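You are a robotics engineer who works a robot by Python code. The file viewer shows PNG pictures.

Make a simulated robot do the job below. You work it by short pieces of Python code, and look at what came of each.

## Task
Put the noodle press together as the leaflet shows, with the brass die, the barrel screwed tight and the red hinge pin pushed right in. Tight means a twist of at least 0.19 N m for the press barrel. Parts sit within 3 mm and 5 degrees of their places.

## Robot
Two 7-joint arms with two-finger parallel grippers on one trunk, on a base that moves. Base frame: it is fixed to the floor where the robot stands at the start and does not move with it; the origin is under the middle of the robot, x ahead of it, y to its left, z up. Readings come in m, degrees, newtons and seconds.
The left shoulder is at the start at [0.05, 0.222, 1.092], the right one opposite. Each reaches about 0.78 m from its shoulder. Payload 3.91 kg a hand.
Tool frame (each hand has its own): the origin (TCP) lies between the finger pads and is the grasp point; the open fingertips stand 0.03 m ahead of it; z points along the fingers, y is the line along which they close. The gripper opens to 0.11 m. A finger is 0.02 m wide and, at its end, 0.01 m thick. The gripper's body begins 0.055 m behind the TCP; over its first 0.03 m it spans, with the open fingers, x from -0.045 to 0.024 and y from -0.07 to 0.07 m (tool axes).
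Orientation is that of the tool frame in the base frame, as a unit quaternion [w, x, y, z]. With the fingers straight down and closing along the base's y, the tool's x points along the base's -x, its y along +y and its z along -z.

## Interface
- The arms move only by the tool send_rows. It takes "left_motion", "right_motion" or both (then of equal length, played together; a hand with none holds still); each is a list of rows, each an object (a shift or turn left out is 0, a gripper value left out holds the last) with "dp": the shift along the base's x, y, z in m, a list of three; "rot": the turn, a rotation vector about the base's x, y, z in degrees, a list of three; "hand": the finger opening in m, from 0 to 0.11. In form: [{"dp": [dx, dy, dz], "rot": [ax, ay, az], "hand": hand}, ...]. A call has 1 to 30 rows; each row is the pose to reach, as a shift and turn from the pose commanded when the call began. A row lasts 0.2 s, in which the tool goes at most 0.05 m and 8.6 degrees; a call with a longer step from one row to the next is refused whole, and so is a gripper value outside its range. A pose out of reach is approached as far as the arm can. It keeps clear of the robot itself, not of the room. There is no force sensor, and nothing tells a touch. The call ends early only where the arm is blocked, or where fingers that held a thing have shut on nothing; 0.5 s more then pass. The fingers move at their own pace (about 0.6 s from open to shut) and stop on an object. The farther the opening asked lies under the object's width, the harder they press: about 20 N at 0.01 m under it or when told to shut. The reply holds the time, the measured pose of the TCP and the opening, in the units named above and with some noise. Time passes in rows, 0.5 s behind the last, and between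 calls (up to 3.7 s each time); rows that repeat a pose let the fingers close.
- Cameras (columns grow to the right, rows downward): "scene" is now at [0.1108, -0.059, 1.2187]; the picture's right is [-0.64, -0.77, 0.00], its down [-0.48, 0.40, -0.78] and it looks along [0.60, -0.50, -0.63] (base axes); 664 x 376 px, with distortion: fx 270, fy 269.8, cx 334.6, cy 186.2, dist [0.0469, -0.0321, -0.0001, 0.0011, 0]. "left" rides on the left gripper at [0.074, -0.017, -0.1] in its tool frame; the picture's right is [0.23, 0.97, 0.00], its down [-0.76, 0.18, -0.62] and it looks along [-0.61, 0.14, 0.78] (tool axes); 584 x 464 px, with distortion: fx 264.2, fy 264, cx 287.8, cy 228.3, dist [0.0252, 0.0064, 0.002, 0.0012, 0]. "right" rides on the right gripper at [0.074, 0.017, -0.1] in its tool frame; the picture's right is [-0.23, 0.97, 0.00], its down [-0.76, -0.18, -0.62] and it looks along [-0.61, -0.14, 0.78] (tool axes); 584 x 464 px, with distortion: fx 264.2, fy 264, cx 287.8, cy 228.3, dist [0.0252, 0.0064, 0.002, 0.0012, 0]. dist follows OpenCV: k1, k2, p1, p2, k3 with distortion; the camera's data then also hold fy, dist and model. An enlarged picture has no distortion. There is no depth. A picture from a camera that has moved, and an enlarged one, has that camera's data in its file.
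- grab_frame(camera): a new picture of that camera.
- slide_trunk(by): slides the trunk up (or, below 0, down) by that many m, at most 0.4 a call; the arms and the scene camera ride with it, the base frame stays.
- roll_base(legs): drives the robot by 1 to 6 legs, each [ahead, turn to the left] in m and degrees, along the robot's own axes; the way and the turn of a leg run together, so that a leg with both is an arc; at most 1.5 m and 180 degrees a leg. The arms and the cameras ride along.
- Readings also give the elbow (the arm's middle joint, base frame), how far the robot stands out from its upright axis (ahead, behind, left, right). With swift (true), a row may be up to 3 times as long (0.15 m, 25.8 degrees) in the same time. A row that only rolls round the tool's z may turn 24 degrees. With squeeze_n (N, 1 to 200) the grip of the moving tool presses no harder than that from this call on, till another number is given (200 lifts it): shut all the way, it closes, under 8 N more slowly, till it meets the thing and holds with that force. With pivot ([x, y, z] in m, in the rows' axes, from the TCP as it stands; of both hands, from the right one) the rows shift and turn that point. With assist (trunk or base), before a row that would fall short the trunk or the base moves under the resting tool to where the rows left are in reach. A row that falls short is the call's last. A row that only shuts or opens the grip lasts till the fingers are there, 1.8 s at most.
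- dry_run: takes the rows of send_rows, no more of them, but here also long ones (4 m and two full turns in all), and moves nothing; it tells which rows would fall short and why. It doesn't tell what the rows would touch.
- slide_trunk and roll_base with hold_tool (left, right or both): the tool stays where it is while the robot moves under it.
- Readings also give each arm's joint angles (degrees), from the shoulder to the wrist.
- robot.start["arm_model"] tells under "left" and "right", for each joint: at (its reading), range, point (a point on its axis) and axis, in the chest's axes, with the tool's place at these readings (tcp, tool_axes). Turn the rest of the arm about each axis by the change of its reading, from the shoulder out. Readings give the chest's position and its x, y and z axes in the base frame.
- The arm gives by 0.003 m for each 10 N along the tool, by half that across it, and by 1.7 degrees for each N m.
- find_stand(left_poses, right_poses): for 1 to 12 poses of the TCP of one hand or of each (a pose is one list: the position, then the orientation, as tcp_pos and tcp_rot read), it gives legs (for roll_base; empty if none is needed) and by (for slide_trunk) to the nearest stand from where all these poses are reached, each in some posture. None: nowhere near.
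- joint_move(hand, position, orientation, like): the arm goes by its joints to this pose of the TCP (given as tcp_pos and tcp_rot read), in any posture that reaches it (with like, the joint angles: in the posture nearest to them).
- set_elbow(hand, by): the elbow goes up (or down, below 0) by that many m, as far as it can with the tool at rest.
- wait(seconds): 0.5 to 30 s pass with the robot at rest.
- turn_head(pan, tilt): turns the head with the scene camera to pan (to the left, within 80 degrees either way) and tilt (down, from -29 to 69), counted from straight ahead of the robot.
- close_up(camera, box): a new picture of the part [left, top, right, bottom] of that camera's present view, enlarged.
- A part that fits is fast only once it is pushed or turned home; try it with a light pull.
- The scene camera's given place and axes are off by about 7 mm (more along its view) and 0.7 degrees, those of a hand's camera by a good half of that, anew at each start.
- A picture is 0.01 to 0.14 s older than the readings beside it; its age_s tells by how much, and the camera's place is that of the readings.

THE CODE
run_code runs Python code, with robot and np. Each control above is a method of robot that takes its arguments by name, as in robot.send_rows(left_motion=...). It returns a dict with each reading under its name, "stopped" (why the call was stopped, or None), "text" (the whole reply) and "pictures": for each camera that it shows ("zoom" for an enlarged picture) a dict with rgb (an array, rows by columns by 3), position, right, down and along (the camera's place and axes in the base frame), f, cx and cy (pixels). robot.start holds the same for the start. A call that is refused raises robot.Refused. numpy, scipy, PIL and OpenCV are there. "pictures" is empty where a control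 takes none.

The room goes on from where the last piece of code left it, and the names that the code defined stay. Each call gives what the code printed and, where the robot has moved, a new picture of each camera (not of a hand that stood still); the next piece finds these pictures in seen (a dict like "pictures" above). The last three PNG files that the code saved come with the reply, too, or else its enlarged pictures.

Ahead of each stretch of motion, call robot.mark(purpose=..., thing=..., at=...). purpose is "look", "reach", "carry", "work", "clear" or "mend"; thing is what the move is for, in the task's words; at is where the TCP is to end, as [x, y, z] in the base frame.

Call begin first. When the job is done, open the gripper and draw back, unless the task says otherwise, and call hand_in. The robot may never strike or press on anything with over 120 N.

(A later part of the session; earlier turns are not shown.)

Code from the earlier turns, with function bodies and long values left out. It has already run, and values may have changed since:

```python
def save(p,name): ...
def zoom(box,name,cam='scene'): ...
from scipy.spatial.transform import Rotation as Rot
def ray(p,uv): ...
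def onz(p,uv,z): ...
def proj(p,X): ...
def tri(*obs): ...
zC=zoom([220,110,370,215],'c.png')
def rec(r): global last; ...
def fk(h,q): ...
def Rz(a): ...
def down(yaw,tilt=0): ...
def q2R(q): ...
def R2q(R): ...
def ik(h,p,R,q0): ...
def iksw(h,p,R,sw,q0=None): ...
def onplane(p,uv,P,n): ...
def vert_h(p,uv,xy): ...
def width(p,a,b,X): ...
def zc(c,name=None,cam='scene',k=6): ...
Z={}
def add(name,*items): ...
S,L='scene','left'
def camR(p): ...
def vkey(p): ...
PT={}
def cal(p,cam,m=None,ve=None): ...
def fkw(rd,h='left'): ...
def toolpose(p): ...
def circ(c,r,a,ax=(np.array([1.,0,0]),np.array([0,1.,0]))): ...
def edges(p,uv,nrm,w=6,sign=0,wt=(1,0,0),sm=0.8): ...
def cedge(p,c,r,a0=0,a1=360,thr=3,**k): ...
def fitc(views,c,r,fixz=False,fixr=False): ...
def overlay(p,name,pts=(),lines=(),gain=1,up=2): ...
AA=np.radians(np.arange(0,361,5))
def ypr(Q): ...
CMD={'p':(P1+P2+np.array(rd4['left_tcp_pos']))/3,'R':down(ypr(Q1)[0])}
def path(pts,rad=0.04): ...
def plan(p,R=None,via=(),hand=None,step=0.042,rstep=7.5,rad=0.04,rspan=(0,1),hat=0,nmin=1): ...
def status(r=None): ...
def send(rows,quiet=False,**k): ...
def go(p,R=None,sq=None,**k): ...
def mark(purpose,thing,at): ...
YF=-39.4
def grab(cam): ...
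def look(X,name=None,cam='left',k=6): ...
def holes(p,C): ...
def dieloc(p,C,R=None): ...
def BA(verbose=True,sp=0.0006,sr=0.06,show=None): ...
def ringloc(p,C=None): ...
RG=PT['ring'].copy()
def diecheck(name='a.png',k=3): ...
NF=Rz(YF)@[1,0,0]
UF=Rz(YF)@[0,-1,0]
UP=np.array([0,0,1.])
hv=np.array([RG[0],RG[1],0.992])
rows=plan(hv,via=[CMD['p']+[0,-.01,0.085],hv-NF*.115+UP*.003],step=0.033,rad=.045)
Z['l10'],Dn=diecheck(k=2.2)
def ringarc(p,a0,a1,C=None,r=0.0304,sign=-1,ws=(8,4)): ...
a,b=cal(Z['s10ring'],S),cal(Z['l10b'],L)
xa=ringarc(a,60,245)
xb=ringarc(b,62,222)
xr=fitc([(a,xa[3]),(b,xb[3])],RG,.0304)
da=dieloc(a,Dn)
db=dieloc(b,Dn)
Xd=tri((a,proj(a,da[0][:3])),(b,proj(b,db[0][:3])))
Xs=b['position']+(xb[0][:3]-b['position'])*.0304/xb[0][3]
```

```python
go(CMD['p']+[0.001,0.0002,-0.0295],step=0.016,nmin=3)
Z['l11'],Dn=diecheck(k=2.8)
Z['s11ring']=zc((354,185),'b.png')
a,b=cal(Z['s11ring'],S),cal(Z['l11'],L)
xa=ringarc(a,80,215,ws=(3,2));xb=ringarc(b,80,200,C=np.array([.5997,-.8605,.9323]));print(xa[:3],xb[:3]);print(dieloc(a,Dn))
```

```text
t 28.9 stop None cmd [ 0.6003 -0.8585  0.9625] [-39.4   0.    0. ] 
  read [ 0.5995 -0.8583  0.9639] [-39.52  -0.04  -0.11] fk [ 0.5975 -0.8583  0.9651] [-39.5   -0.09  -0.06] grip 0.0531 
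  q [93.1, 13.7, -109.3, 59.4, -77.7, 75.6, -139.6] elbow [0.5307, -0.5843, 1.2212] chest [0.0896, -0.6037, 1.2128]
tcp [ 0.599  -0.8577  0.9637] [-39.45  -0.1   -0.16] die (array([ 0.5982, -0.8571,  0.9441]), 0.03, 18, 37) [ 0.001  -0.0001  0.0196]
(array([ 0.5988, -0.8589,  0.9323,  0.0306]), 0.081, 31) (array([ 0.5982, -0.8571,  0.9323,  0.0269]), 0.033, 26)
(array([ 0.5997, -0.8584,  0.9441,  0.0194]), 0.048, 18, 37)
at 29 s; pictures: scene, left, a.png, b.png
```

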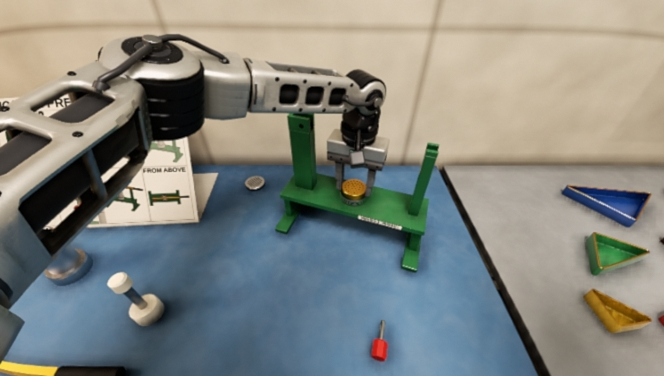

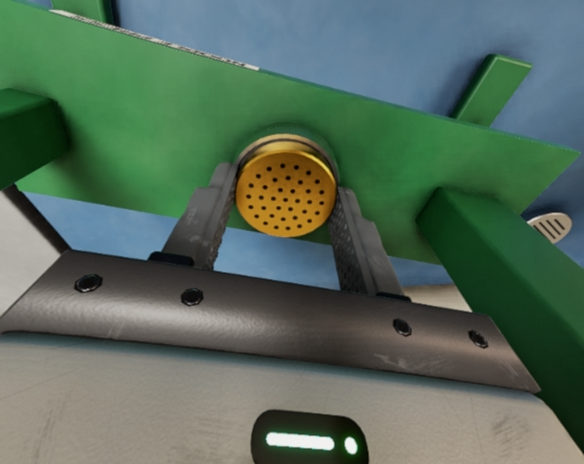

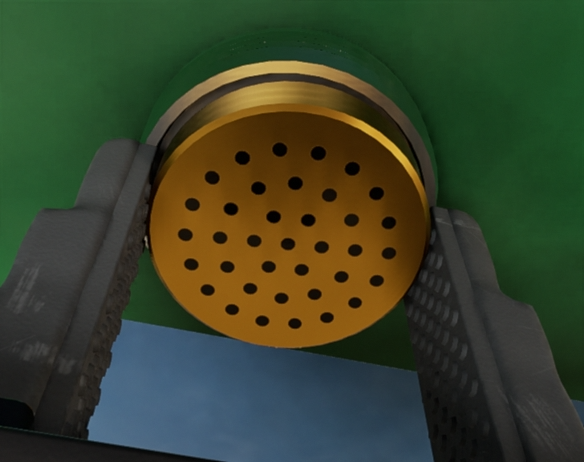

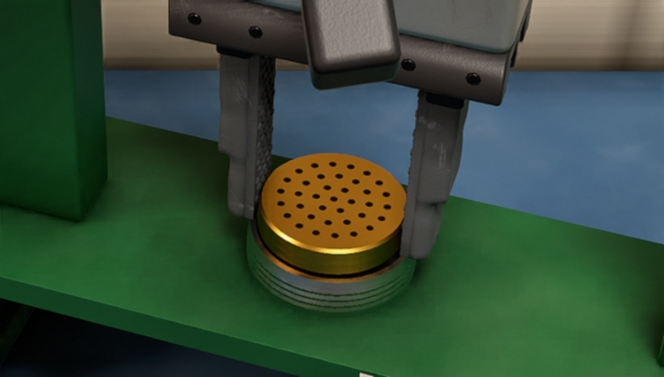

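```python
xb=ringarc(b,80,205,C=Dn-[0,0,.0118],ws=(7,3));print(xb[:3]);Xs=b['position']+(xb[0][:3]-b['position'])*.0304/xb[0][3];print(Xs-Dn)
for dz in (0.011,0.012,0.013,0.014):
    xl_=fitc([(b,xb[3])],Dn-[0,0,dz],.0304,fixz=True,fixr=True)
    xs_=dieloc(a,np.array([.599,-.8586,.9323+dz]))
    print(dz,'left',(xl_[0][:3]-Dn)*1000,xl_[1],'scene',(np.array([.599,-.8586,.9323])-xs_[0][:3])*1000)
overlay(b,'a.png',[xb[3]],gain=1.3)
```

```text
(array([ 0.5975, -0.8576,  0.9323,  0.0302]), 0.014, 32)
[-0.0001 -0.0007 -0.0128]
0.011 left [ -0.6853  -0.5315 -11.    ] 0.064 scene [ -1.4739   0.1657 -11.    ]
0.012 left [ -0.3748  -0.6333 -12.    ] 0.034 scene [ -0.4673  -0.333  -12.    ]
0.013 left [ -0.0741  -0.7324 -13.    ] 0.004 scene [  0.5393  -0.8317 -13.    ]
0.014 left [  0.2248  -0.8385 -14.    ] 0.034 scene [  1.5459  -1.3304 -14.    ]
at 29 s; pictures: a.png
```

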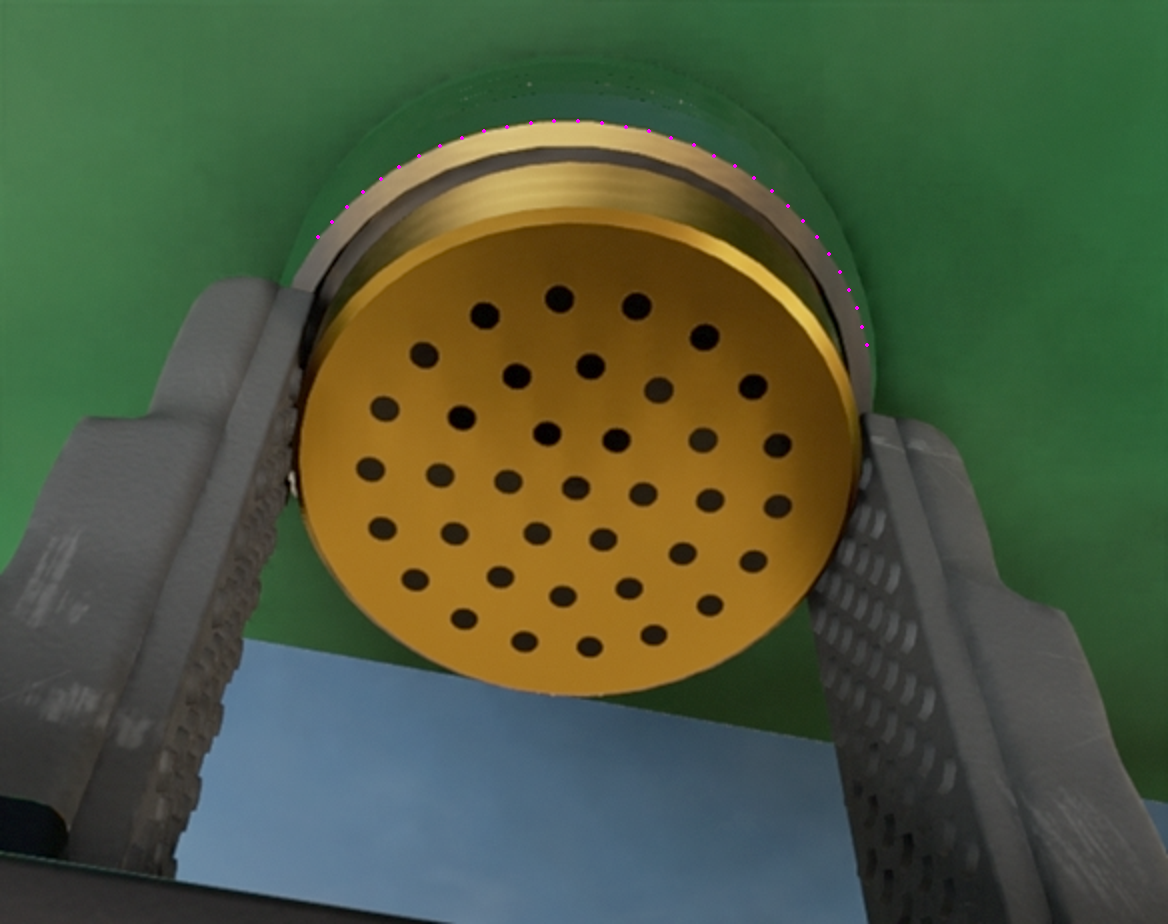

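```python
dp=[0,-0.0006,-0.0024]
send([{'dp':dp},{'dp':dp},{'dp':dp,'hand':0.078}])
Z['l12'],Dn=diecheck(k=2.8)
Z['s12ring']=zc((354,185),'b.png')
a,b=cal(Z['s12ring'],S),cal(Z['l12'],L)
xb=ringarc(b,80,205,C=Dn-[0,0,.009],ws=(6,3));Xs=b['position']+(xb[0][:3]-b['position'])*.0304/xb[0][3];print(xb[:3],Xs-Dn)
print(dieloc(a,np.array([.599,-.8586,.9413])))
RINGCMD=CMD['p'].copy()
a,b=cal(Z['s4bar'],S),cal(zC,S)
BT,e=tri((a,(167,59)),(b,(154,75)));print(BT,e)
a2=cal(Z['s4bar2'],S)
ln=[circ(BT,.0265,AA),circ([BT[0],BT[1],.819],.037,AA),circ([BT[0],BT[1],.843],.037,AA)]
overlay(a2,'c.png',lines=ln,gain=1.3)
```

```text
t 30.2 stop None cmd [ 0.6003 -0.8591  0.9601] [-39.4   0.    0. ] 
  read [ 0.6003 -0.8573  0.9599] [-39.52   0.11  -0.04] fk [ 0.5985 -0.8586  0.9607] [-39.56   0.02  -0.01] grip 0.0782 
  q [92.6, 13.4, -109.4, 58.7, -77.8, 75.4, -140.0] elbow [0.5272, -0.5873, 1.2168] chest [0.0898, -0.6038, 1.2127]
tcp [ 0.6    -0.8588  0.9593] [-39.31  -0.05  -0.06] die (array([ 0.5983, -0.858 ,  0.9409]), 0.029, 18, 37) [ 0.0019 -0.0004  0.0184]
(array([ 0.5979, -0.8584,  0.9319,  0.0303]), 0.024, 32) [-0.0002 -0.0006 -0.0095]
(array([ 0.5995, -0.8582,  0.9413,  0.0194]), 0.029, 18, 37)
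[ 0.6801 -0.2604  0.9282] [0.00047914562168626344, 0.0004791456216863106]
at 30 s; pictures: scene, left, a.png, b.png, c.png
```

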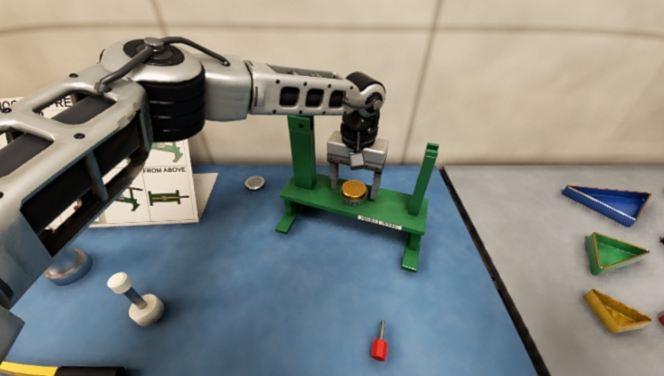

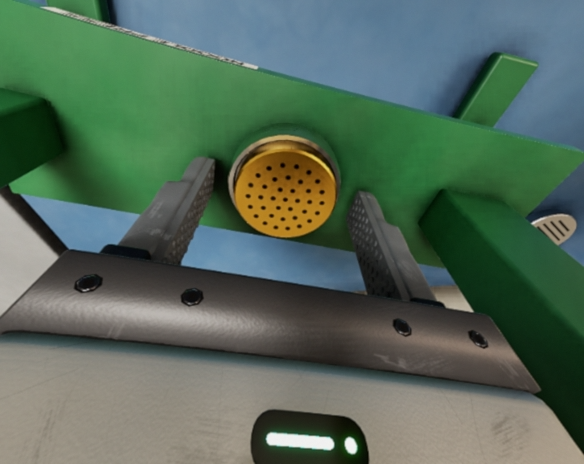

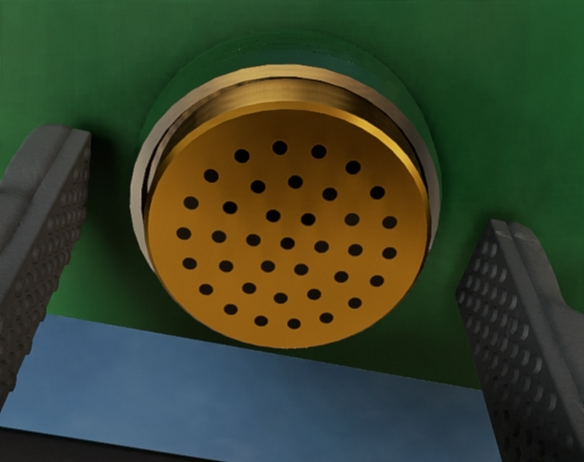

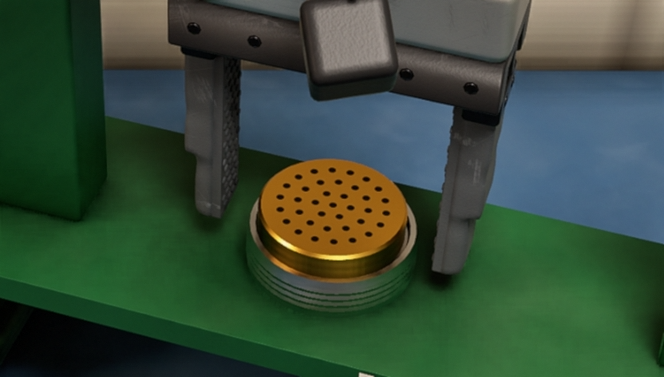

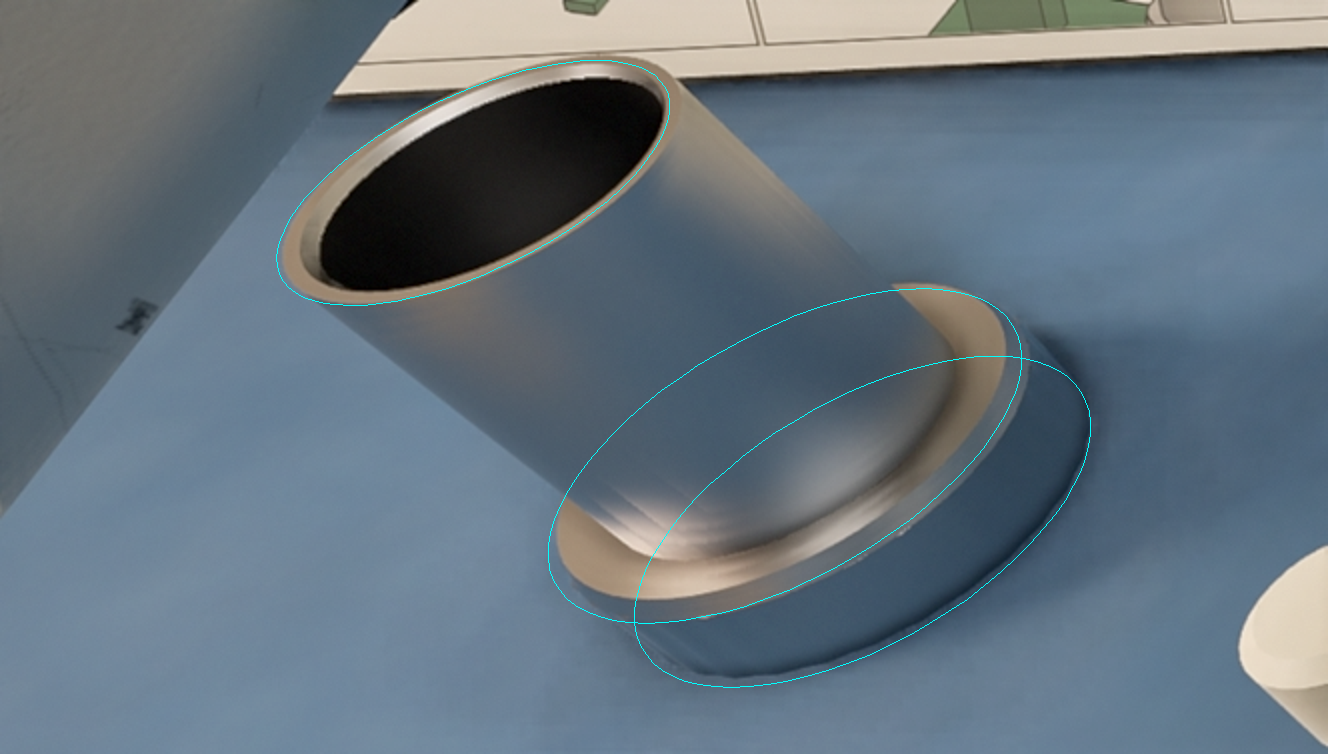

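```python
BT=np.array([0.681,-0.2608,0.9282])
p0=CMD['p'].copy()
rows=plan([BT[0],BT[1],0.972],down(70),via=[p0+UP*.04,p0-NF*.125+UP*.05,[BT[0]-.005,BT[1]-.015,1.015]],rspan=(0.17,0.97),rstep=8.4,rad=.045)
print(len(rows),robot.dry_run(left_motion=rows)['text'])
mark('reach','press barrel',[BT[0],BT[1],0.922])
send(rows)
Z['l13']=look(BT,'a.png',k=2.6);P,Q=toolpose(Z['l13']);print(P,ypr(Q))
```

```text
19 every row is in reach
t 34.4 stop None cmd [ 0.681  -0.2608  0.972 ] [70.  0.  0.] 
  read [ 0.6803 -0.2603  0.9697] [70.05  0.25  0.04] fk [ 0.6792 -0.2595  0.9702] [70.15  0.23  0.03] grip 0.0782 
  q [116.0, 103.7, -118.4, 83.5, -95.8, 86.4, -92.1] elbow [0.4015, -0.1919, 1.1802] chest [0.0898, -0.6038, 1.2127]
[ 0.6805 -0.2601  0.9694] [70.1   0.21  0.04]
at 34 s; pictures: scene, left, a.png
```

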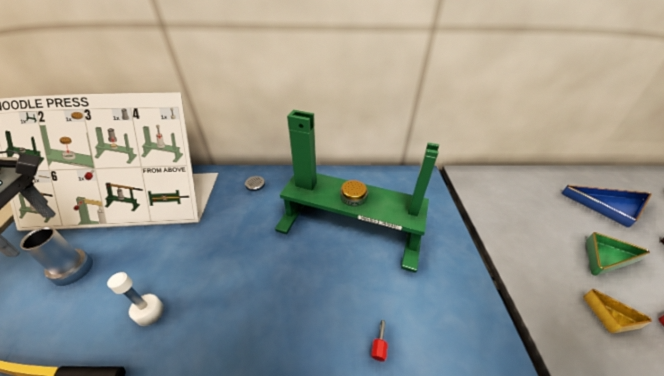

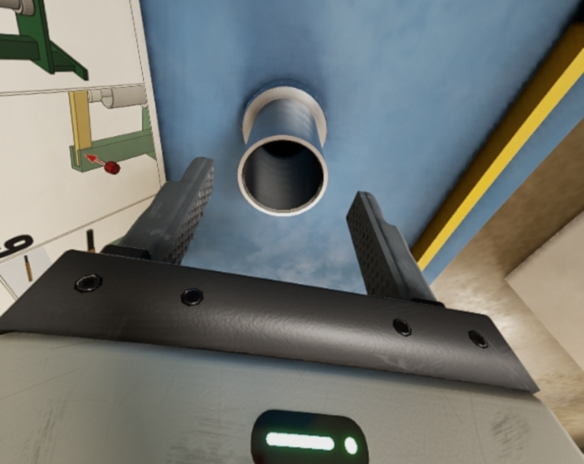

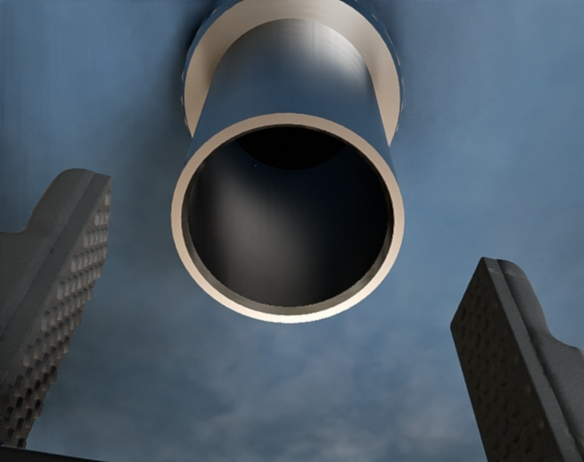

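```python
b=cal(Z['l13'],L);Z['s13']=zc((58,250));a=cal(Z['s13'],S)
C=onz(b,(288,217),BT[2])
xb=ringarc(b,0,360,C=C,r=.027,ws=(6,3));xa=ringarc(a,0,360,C=BT,r=.027,sign=0,ws=(4,2));print(xa[:3],xb[:3])
xr=fitc([(a,xa[3]),(b,xb[3])],BT,.027);print(xr)
Xs=b['position']+(xb[0][:3]-b['position'])*.027/xb[0][3];print(Xs,Xs-P,Q.T@(Xs-P))
overlay(a,'a.png',[xa[3]])
Z['l13leaf']=zc((90,130),'b.png','left',k=3.3)
Z['l13lever']=zc((490,150),'c.png','left',k=1.8)
Z['s13ring']=zc((354,185))
```

```text
(array([ 0.6808, -0.2613,  0.9282,  0.027 ]), 0.049, 89) (array([ 0.682 , -0.2612,  0.9282,  0.0266]), 0.03, 90)
(array([ 0.6819, -0.2604,  0.9272,  0.027 ]), 0.109, 179)
[ 0.6821 -0.2601  0.9261] [ 0.0017  0.     -0.0433] [-0.0005 -0.0017  0.0433]
at 34 s; pictures: a.png, b.png, c.png
```

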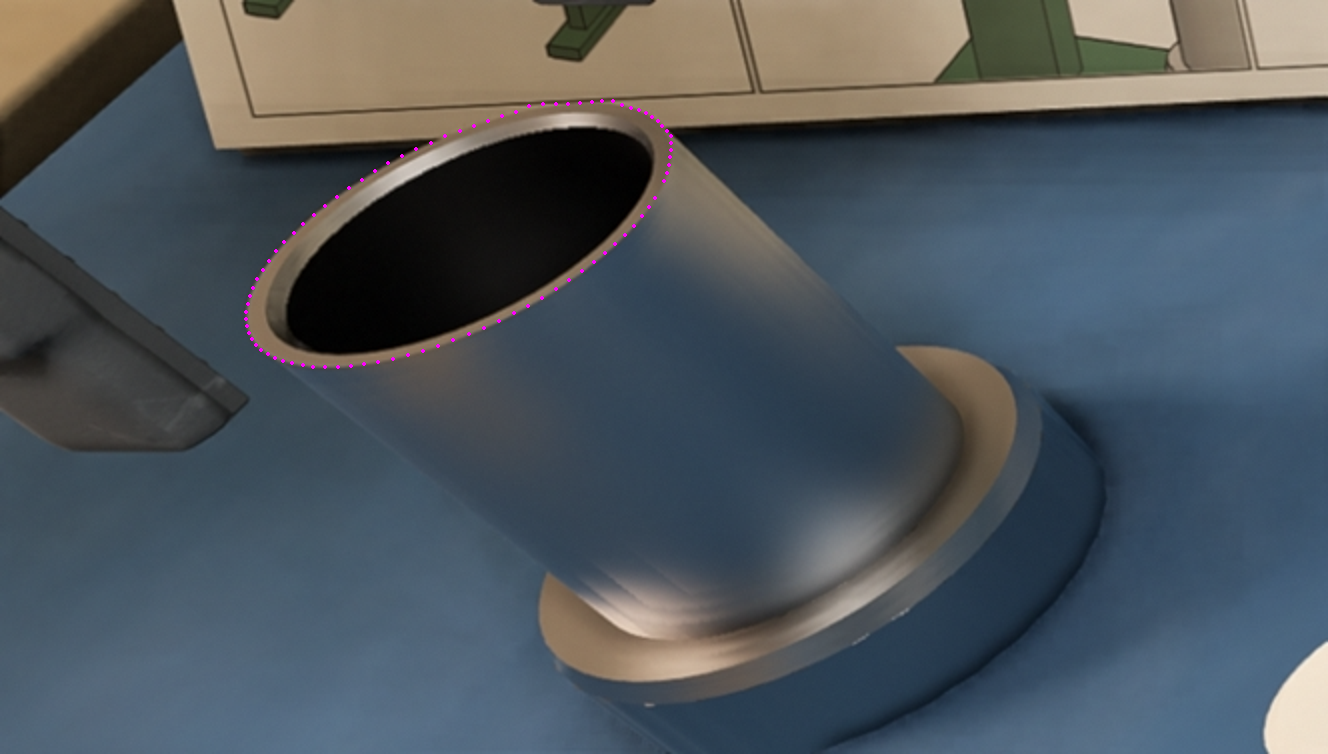

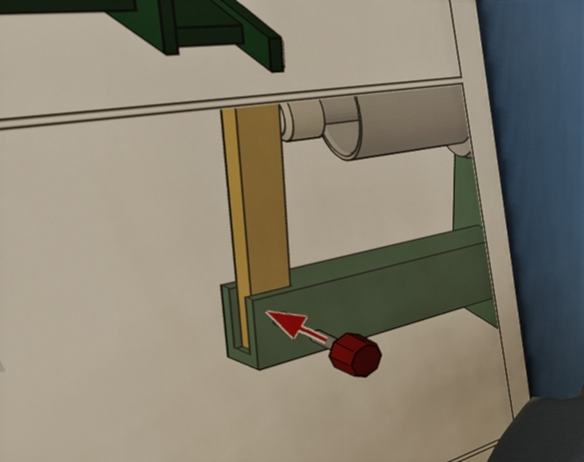

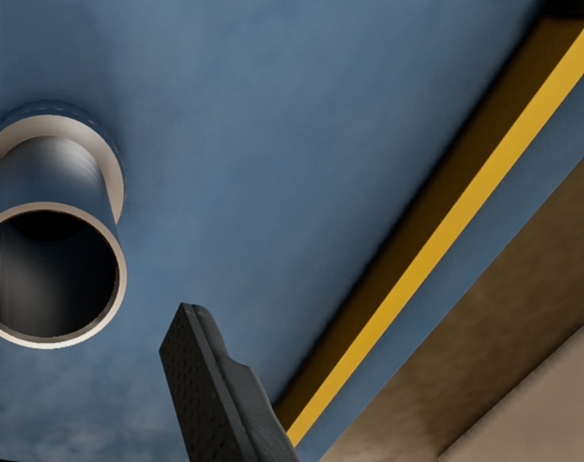

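```python
rows=plan(CMD['p']+[0.0016,0,-0.048],step=0.025,hand=0.068,nmin=3)
rows+=[dict(rows[-1]),dict(rows[-1],hand=0.043)]
send(rows,squeeze_n=20)
def barrelcheck(name='a.png',guess=(0,0,-0.005),k=2.4):
    p=zc((287,190),name,'left',k);b=cal(p,L);P,Q=toolpose(p);y=ypr(Q)[0]
    xb=ringarc(b,y+180-85,y+180+85,C=P+Q@guess,r=.027,ws=(12,3));Xs=b['position']+(xb[0][:3]-b['position'])*.027/xb[0][3]
    print('tcp',P,ypr(Q),'barrel top',Xs,'in tool',Q.T@(Xs-P),xb[1:3]);overlay(b,name,[xb[3]],up=1);return p,Xs
Z['l14'],Bn=barrelcheck()
```

```text
t 35.9 stop None cmd [ 0.6826 -0.2608  0.924 ] [70.  0.  0.] 
  read [ 0.6832 -0.2601  0.9223] [70.05  0.32 -0.06] fk [ 0.6816 -0.2592  0.9242] [70.03  0.19 -0.11] grip 0.0535 
  q [112.4, 101.0, -125.9, 80.4, -92.1, 75.6, -92.7] elbow [0.4096, -0.1974, 1.1871] chest [0.0896, -0.6038, 1.2127]
tcp [ 0.6835 -0.2604  0.9242] [70.09  0.24 -0.07] barrel top [ 0.6833 -0.2613  0.9271] in tool [ 0.0009 -0.0002 -0.0029] (0.01, 43)
at 36 s; pictures: scene, left, a.png
```

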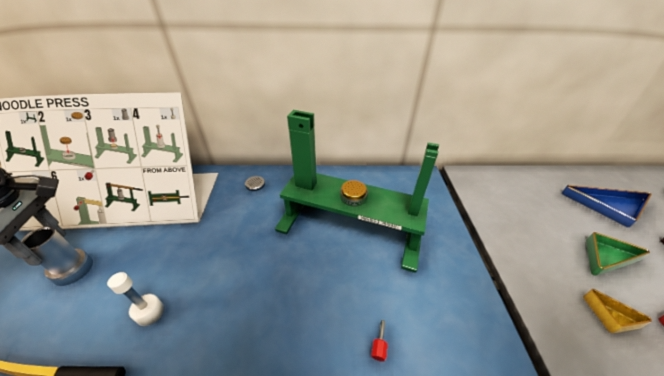

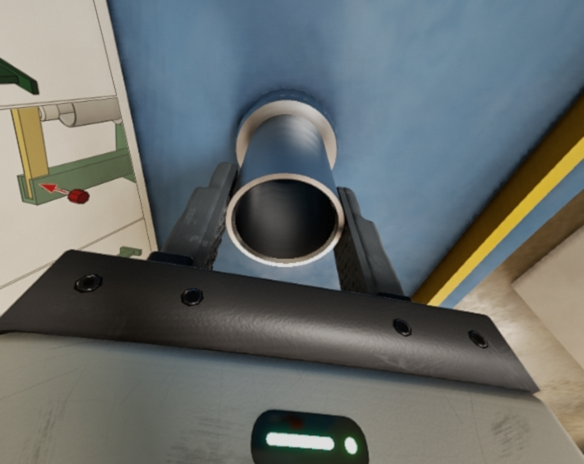

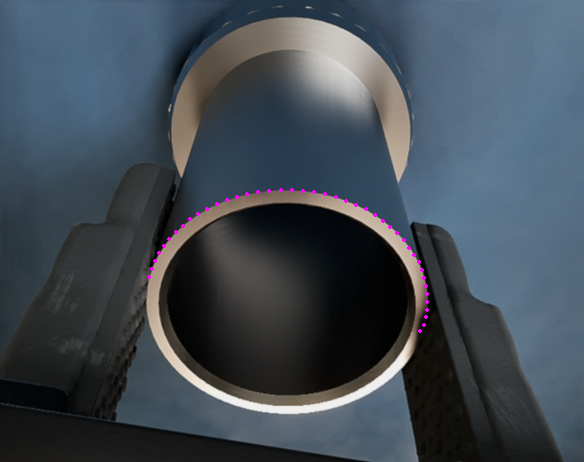

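```python
def plan(p,R=None,via=(),hand=None,step=0.042,rstep=7.5,rad=0.04,rspan=(0,1),hat=0,nmin=1,spin=None):
    R=CMD['R'] if R is None else R
    W=path([CMD['p'],*via,p],rad);s=np.r_[0,np.cumsum(np.linalg.norm(np.diff(W,axis=0),axis=1))]
    rv=np.degrees(Rot.from_matrix(R@CMD['R'].T).as_rotvec()) if spin is None else np.array([0,0,spin],float)
    for n in range(nmin,200):
        v=np.ones(n)
        if n>=3: v[0]=.55;v[-1]=.4
        if n>=6: v[-2]=.75;v[1]=.9
        u=np.cumsum(v)/v.sum();m=v.max()/v.sum()
        if m*s[-1]<=step and m*np.linalg.norm(rv)/(rspan[1]-rspan[0])<=rstep:break
    rows=[]
    for t in u:
        q=np.array([np.interp(t*s[-1],s,W[:,k]) for k in range(3)]);w=np.clip((t-rspan[0])/(rspan[1]-rspan[0]),0,1)
        row={'dp':(q-CMD['p']).tolist(),'rot':(rv*w).tolist()}
        if hand is not None and t>=hat: row['hand']=hand
        rows.append(row)
    return rows
p0=CMD['p'].copy();hv=np.array([0.5993,-0.8595,1.066])
rows=plan(hv,spin=190,via=[p0+[-.01,-.01,.15],hv-NF*.115+UP*.03,hv+UP*.028],rspan=(0.04,0.96),rstep=8.4,rad=.06)
print(len(rows),robot.dry_run(left_motion=rows)['text'])
mark('carry','press barrel',[0.5993,-0.859,1.03])
send(rows)
Z['l15'],Bn=barrelcheck()
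Z['s15']=zc((356,170),'b.png',k=4.2)
```

```text
26 every row is in reach
t 41.9 stop None cmd [ 0.5993 -0.8595  1.066 ] [-100.    0.    0.] 
  read [ 0.5996 -0.8592  1.0676] [-99.98   0.1    0.24] fk [ 0.5987 -0.8586  1.0672] [-99.89   0.09   0.21] grip 0.0535 
  q [104.5, 13.7, -109.3, 59.3, -69.6, 84.2, 158.5] elbow [0.5255, -0.5796, 1.2814] chest [0.0901, -0.6039, 1.2132]
tcp [ 0.6006 -0.8605  1.0664] [-99.93   0.05   0.25] barrel top [ 0.6006 -0.8594  1.0694] in tool [ 0.0012 -0.0002 -0.003 ] (0.031, 39)
at 42 s; pictures: scene, left, a.png, b.png
```

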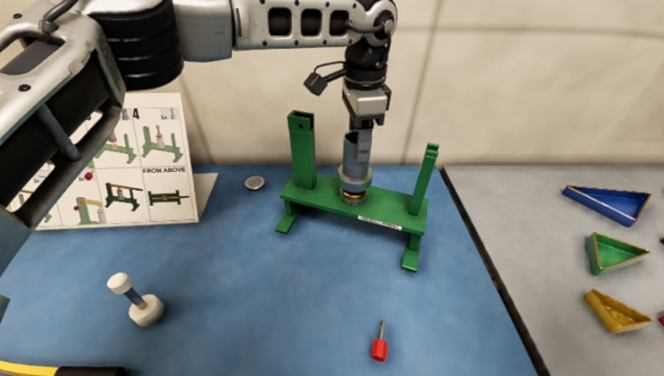

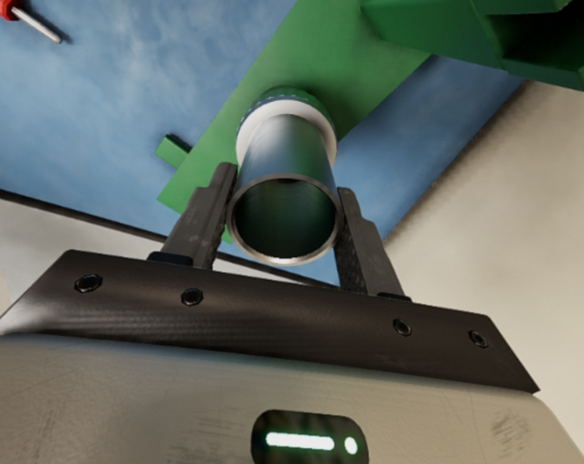

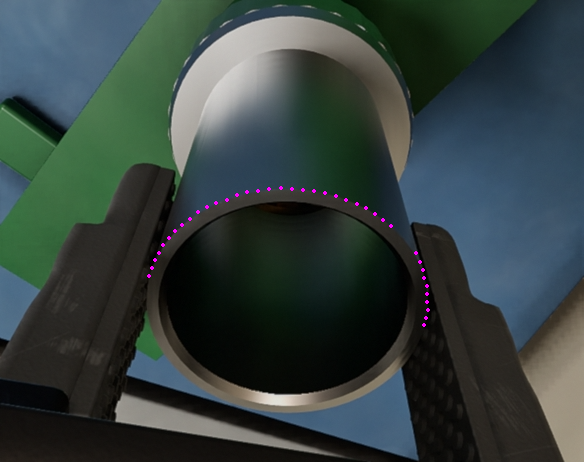

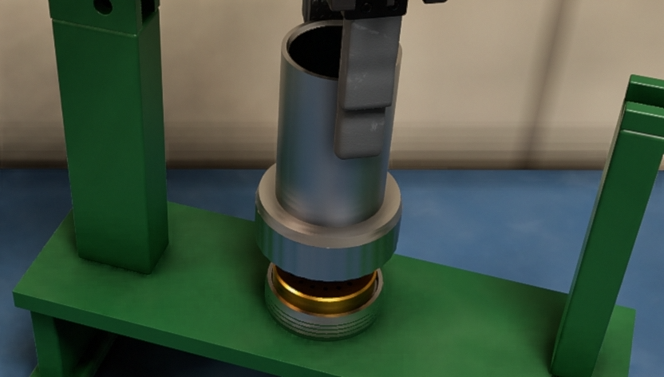

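```python
Z['s15b']=zc((354,185));Z['l15c']=zc((290,125),None,'left',k=3.2);Z['l15post']=zc((510,55),None,'left',k=3.6);Z['l15R']=zc((195,205),None,'left',k=4.5)
a,b=cal(Z['s15b'],S),cal(Z['l15c'],L)
Cc=Bn-[0,0,0.083]
xb=ringarc(b,-10,170,C=Cc,r=.0355,ws=(7,3));print(xb[:3])
xa=ringarc(a,40,270,C=Cc,r=.0355,sign=0,ws=(4,2));print(xa[:3])
print(fitc([(a,xa[3]),(b,xb[3])],Cc,.0355))
overlay(a,'a.png',[xa[3]],gain=1.2);overlay(b,'b.png',[xb[3]],lines=[[PT['plFL'],PT['plFR']]],gain=1.3)
overlay(Z['l15post'],'c.png',gain=2)
```

```text
(array([ 0.6003, -0.8599,  0.9864,  0.0352]), 0.004, 45)
(array([ 0.6028, -0.8593,  0.9864,  0.0353]), 0.061, 50)
(array([ 0.6004, -0.8587,  0.988 ,  0.0346]), 0.146, 95)
at 42 s; pictures: a.png, b.png, c.png
```

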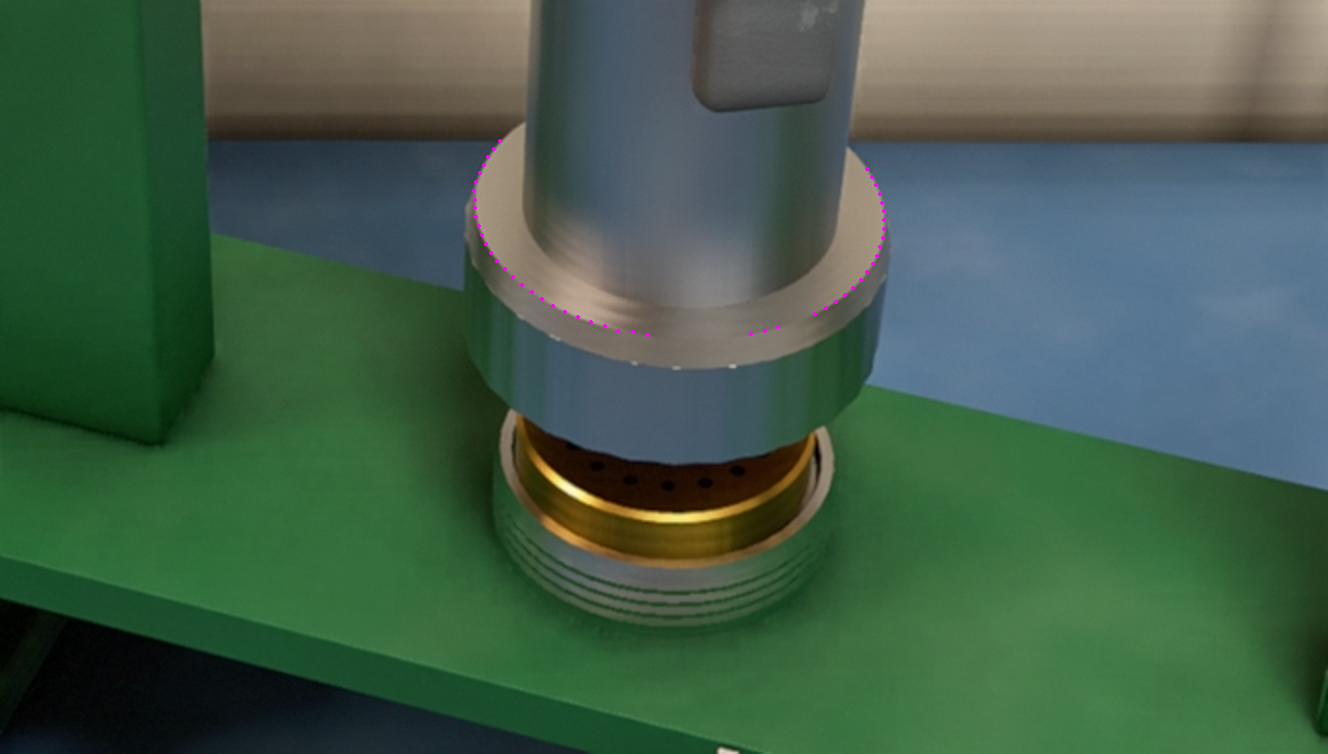

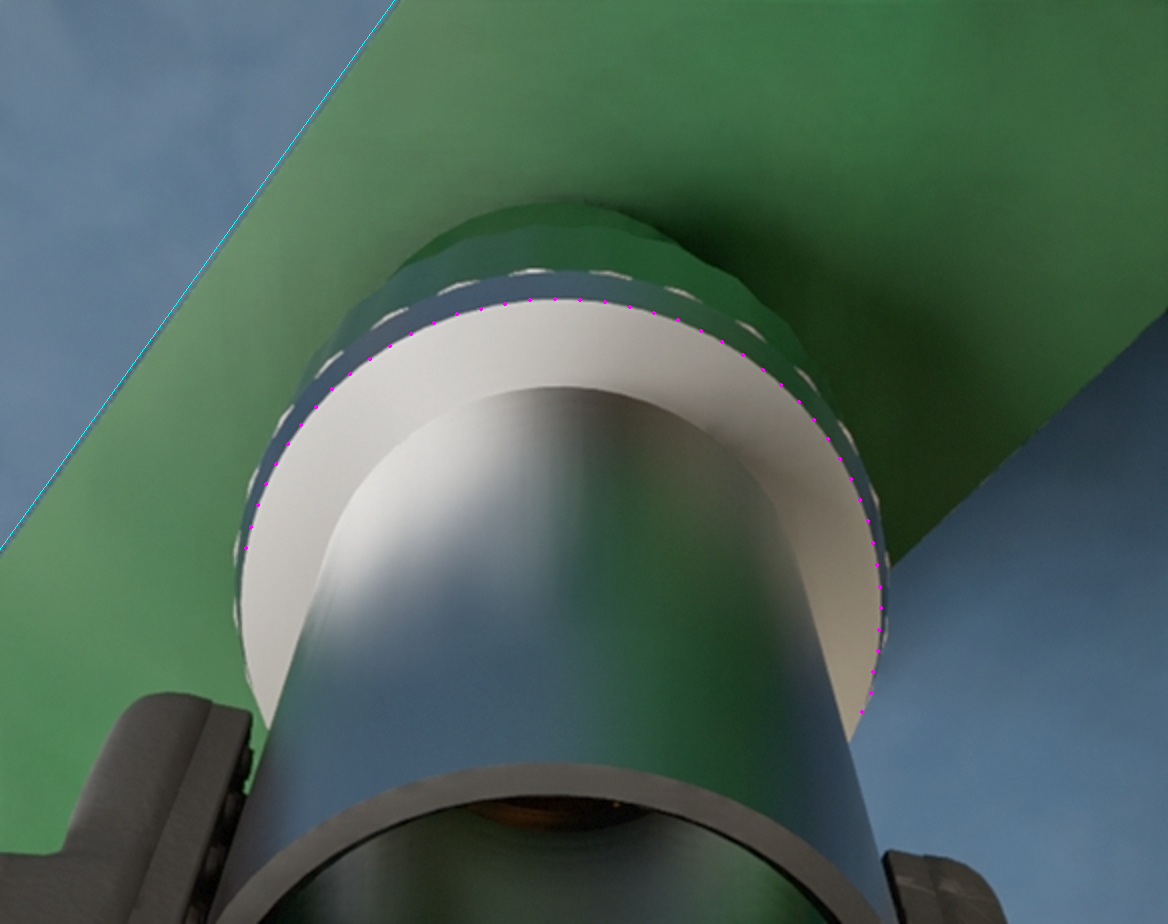

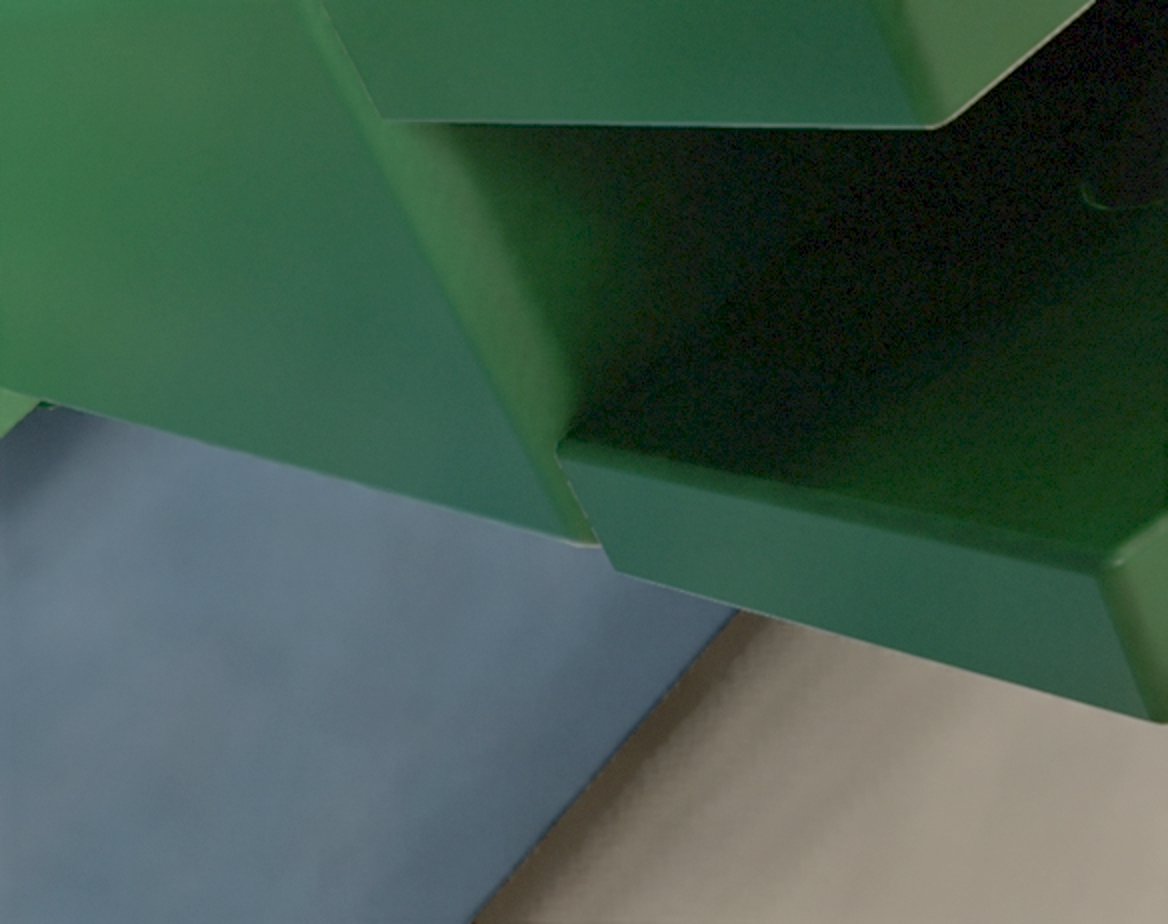

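```python
RG=np.array([0.599,-0.8586,0.9323]);FR=np.stack([UF,NF,UP],1)
def F(X):return (np.array(X)-[RG[0],RG[1],0])@FR
def W(f):return np.array(f)@FR.T+[RG[0],RG[1],0]
for n in ('plFL','plFR','plBR','pFL','pFR','pBL','pBR','phole'):print(n,F(PT[n]))
for uv in [(200,0),(0,278.5),(446,283.5),(583.5,155.5)]: print(F(onz(b,uv,0.915)))
for uv in [(0,279),(379,375),(106,117),(663,244)]: print('s',F(onz(a,uv,0.915)))
for zz in (0.985,0.9864,0.988,0.989):
    print(zz,'left',F(fitc([(b,xb[3])],[.6,-.86,zz],.035,fixz=True)[0][:3]),fitc([(b,xb[3])],[.6,-.86,zz],.035,fixz=True)[0][3],'scene',F(fitc([(a,xa[3])],[.6,-.86,zz],.035,fixz=True)[0][:3]))
print(F(ringarc(a,100,215,ws=(3,2))[0][:3]))
a2=cal(Z['s15'],S);xt=ringarc(a2,20,160,C=Bn,r=.027,sign=-1,ws=(3,2));print(F(xt[0][:3]),xt[:3],F(Bn))
b0=cal(Z['l14'],L);x0=ringarc(b0,170,330,C=np.array([.6833,-.2613,.9271-.083]),r=.0352,ws=(5,3));P0,Q0=toolpose(Z['l14']);print('collar in tool at grasp',Q0.T@(x0[0][:3]-P0),x0[0][3])
P,Q=toolpose(Z['l15']);print('now',Q.T@(xb[0][:3]-P))
```

```text
plFL [-0.1597 -0.0501  0.9147]
plFR [ 0.1596 -0.05    0.916 ]
plBR [0.1594 0.0499 0.9155]
pFL [-0.1381 -0.0145  1.0942]
pFR [-0.094  -0.0144  1.0943]
pBL [-0.1381  0.014   1.0945]
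pBR [-0.094   0.0129  1.0949]
phole [-0.11   -0.0149  1.0788]
[-0.0251 -0.0494  0.915 ]
[ 0.0704 -0.0492  0.915 ]
[-0.0199  0.0502  0.915 ]
[-0.0688  0.0505  0.915 ]
s [-0.1107 -0.0513  0.915 ]
s [ 0.0322 -0.0497  0.915 ]
s [-0.1096  0.0492  0.915 ]
s [0.1162 0.0507 0.915 ]
0.985 left [0.0006 0.0022 0.985 ] 0.035517078373119244 scene [-0.0022  0.0051  0.985 ]
0.9864 left [0.0001 0.0018 0.9864] 0.0352416092233759 scene [-0.0018  0.0034  0.9864]
0.988 left [-0.0004  0.0014  0.988 ] 0.03492678765434199 scene [-0.0014  0.0014  0.988 ]
0.989 left [-0.0007  0.0011  0.989 ] 0.03473002423325565 scene [-0.0011  0.0002  0.989 ]
[ 0.0002 -0.      0.9323]
[-0.0031  0.0004  1.0694] (array([ 0.6012, -0.8565,  1.0694,  0.0243]), 0.004, 12) [-0.0004  0.0017  1.0694]
collar in tool at grasp [0.0005 0.     0.0801] 0.03522010987452693
now [ 0.0006 -0.      0.08  ]
at 42 s; pictures: none, as the robot has not moved
```

```python
p0=CMD['p'].copy();c=UF*.0012-NF*.0008
go(p0+c-UP*.036,via=[p0+c-UP*.012],step=0.011,rad=.004)
def collar(name='b.png',zg=None):
    p=zc((354,185),name);a=cal(p,S)
    zg=CMD['p'][2]-0.0775 if zg is None else zg
    best=None
    for dz in (0,.002,-.002,.004,.006):
        try: xa=ringarc(a,40,270,C=np.array([RG[0],RG[1],zg+dz]),r=.0352,sign=0,ws=(3,2))
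        except Exception: continue
        sc=xa[1]+abs(xa[0][3]-.0352)*300
        if best is None or sc<best[0]:best=(sc,xa)
    xa=best[1];o=a['position'];d=xa[0][:3]-o;X=o+d*((RG-o)@NF)/(d@NF)
    print('collar',F(X),'r',round(xa[0][3],4),xa[1:3]);overlay(a,name,[xa[3]],gain=1.2);return p,X
Z['l16'],Bn=barrelcheck()
Z['s16'],X=collar()
```

```text
t 43.3 stop None cmd [ 0.5979 -0.8599  1.03  ] [-100.    0.    0.] 
  read [ 0.5966 -0.859   1.035 ] [-99.98   0.07  -0.09] fk [ 0.5986 -0.8592  1.0356] [-99.91   0.03  -0.08] grip 0.0535 
  q [101.6, 13.8, -110.4, 60.5, -71.4, 80.7, 159.5] elbow [0.5272, -0.584, 1.2662] chest [0.0913, -0.6038, 1.2136]
tcp [ 0.5981 -0.8601  1.0335] [-99.95   0.06  -0.05] barrel top [ 0.5981 -0.8588  1.0365] in tool [ 0.0013 -0.0002 -0.003 ] (0.03, 39)
collar [0.0001 0.     0.9555] r 0.0352 (0.036, 56)
at 43 s; pictures: scene, left, a.png, b.png
```

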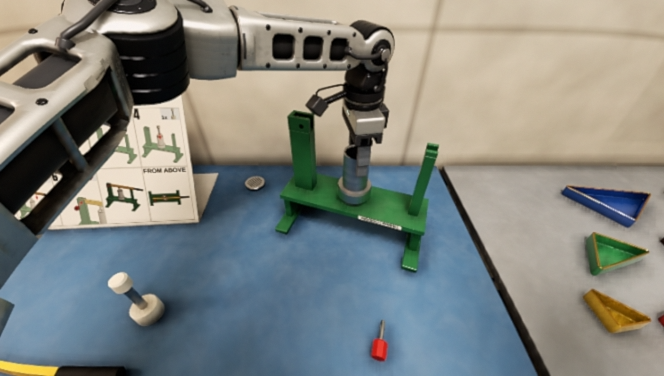

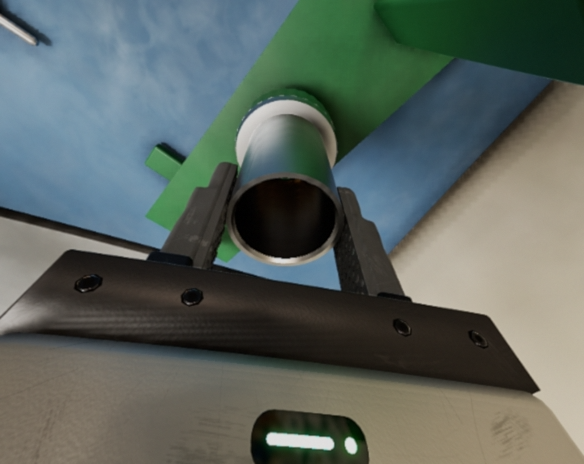

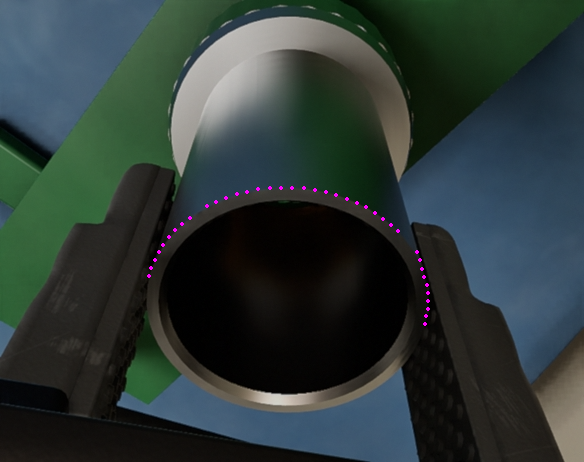

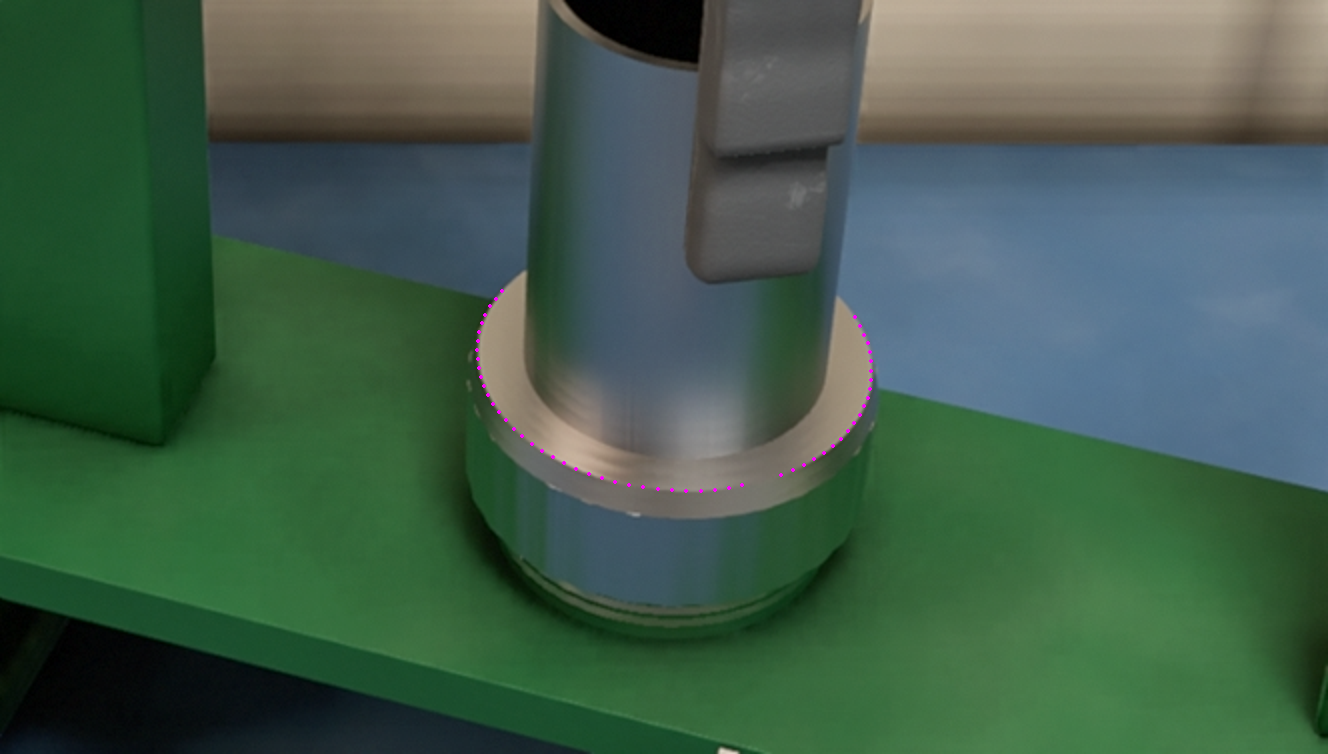

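```python
def screw(ang,dz,rate=15,sq=None,px=0.0008,hold=0):
    n=int(np.ceil(abs(ang)/rate));rows=[{'dp':[0,0,dz*(i+1)/n],'rot':[0,0,-ang*(i+1)/n]} for i in range(n)]
    rows+=[rows[-1]]*hold
    return send(rows,pivot=(CMD['R']@[px,0,0]).tolist(),**({} if sq is None else {'squeeze_n':sq}))
mark('work','press barrel',[0.599,-0.859,1.025])
screw(120,-0.0005,sq=14)
Z['l17'],Bn=barrelcheck()
Z['s17'],X=collar()
```

```text
t 45.2 stop None cmd [ 0.5974 -0.8586  1.0295] [140.   0.   0.] 
  read [ 0.5969 -0.8577  1.034 ] [140.12   0.11  -0.04] fk [ 0.5968 -0.8571  1.0346] [140.05   0.05   0.02] grip 0.0539 
  q [97.5, 15.4, -102.2, 61.4, -78.7, 84.7, 41.0] elbow [0.5298, -0.5761, 1.2458] chest [0.091, -0.6034, 1.2134]
tcp [ 0.5966 -0.8588  1.033 ] [140.15   0.1    0.08] barrel top [ 0.5979 -0.8595  1.0369] in tool [ 0.0015 -0.0003 -0.004 ] (0.066, 15)
collar [0.0002 0.     0.9545] r 0.0352 (0.017, 55)
at 45 s; pictures: scene, left, a.png, b.png
```

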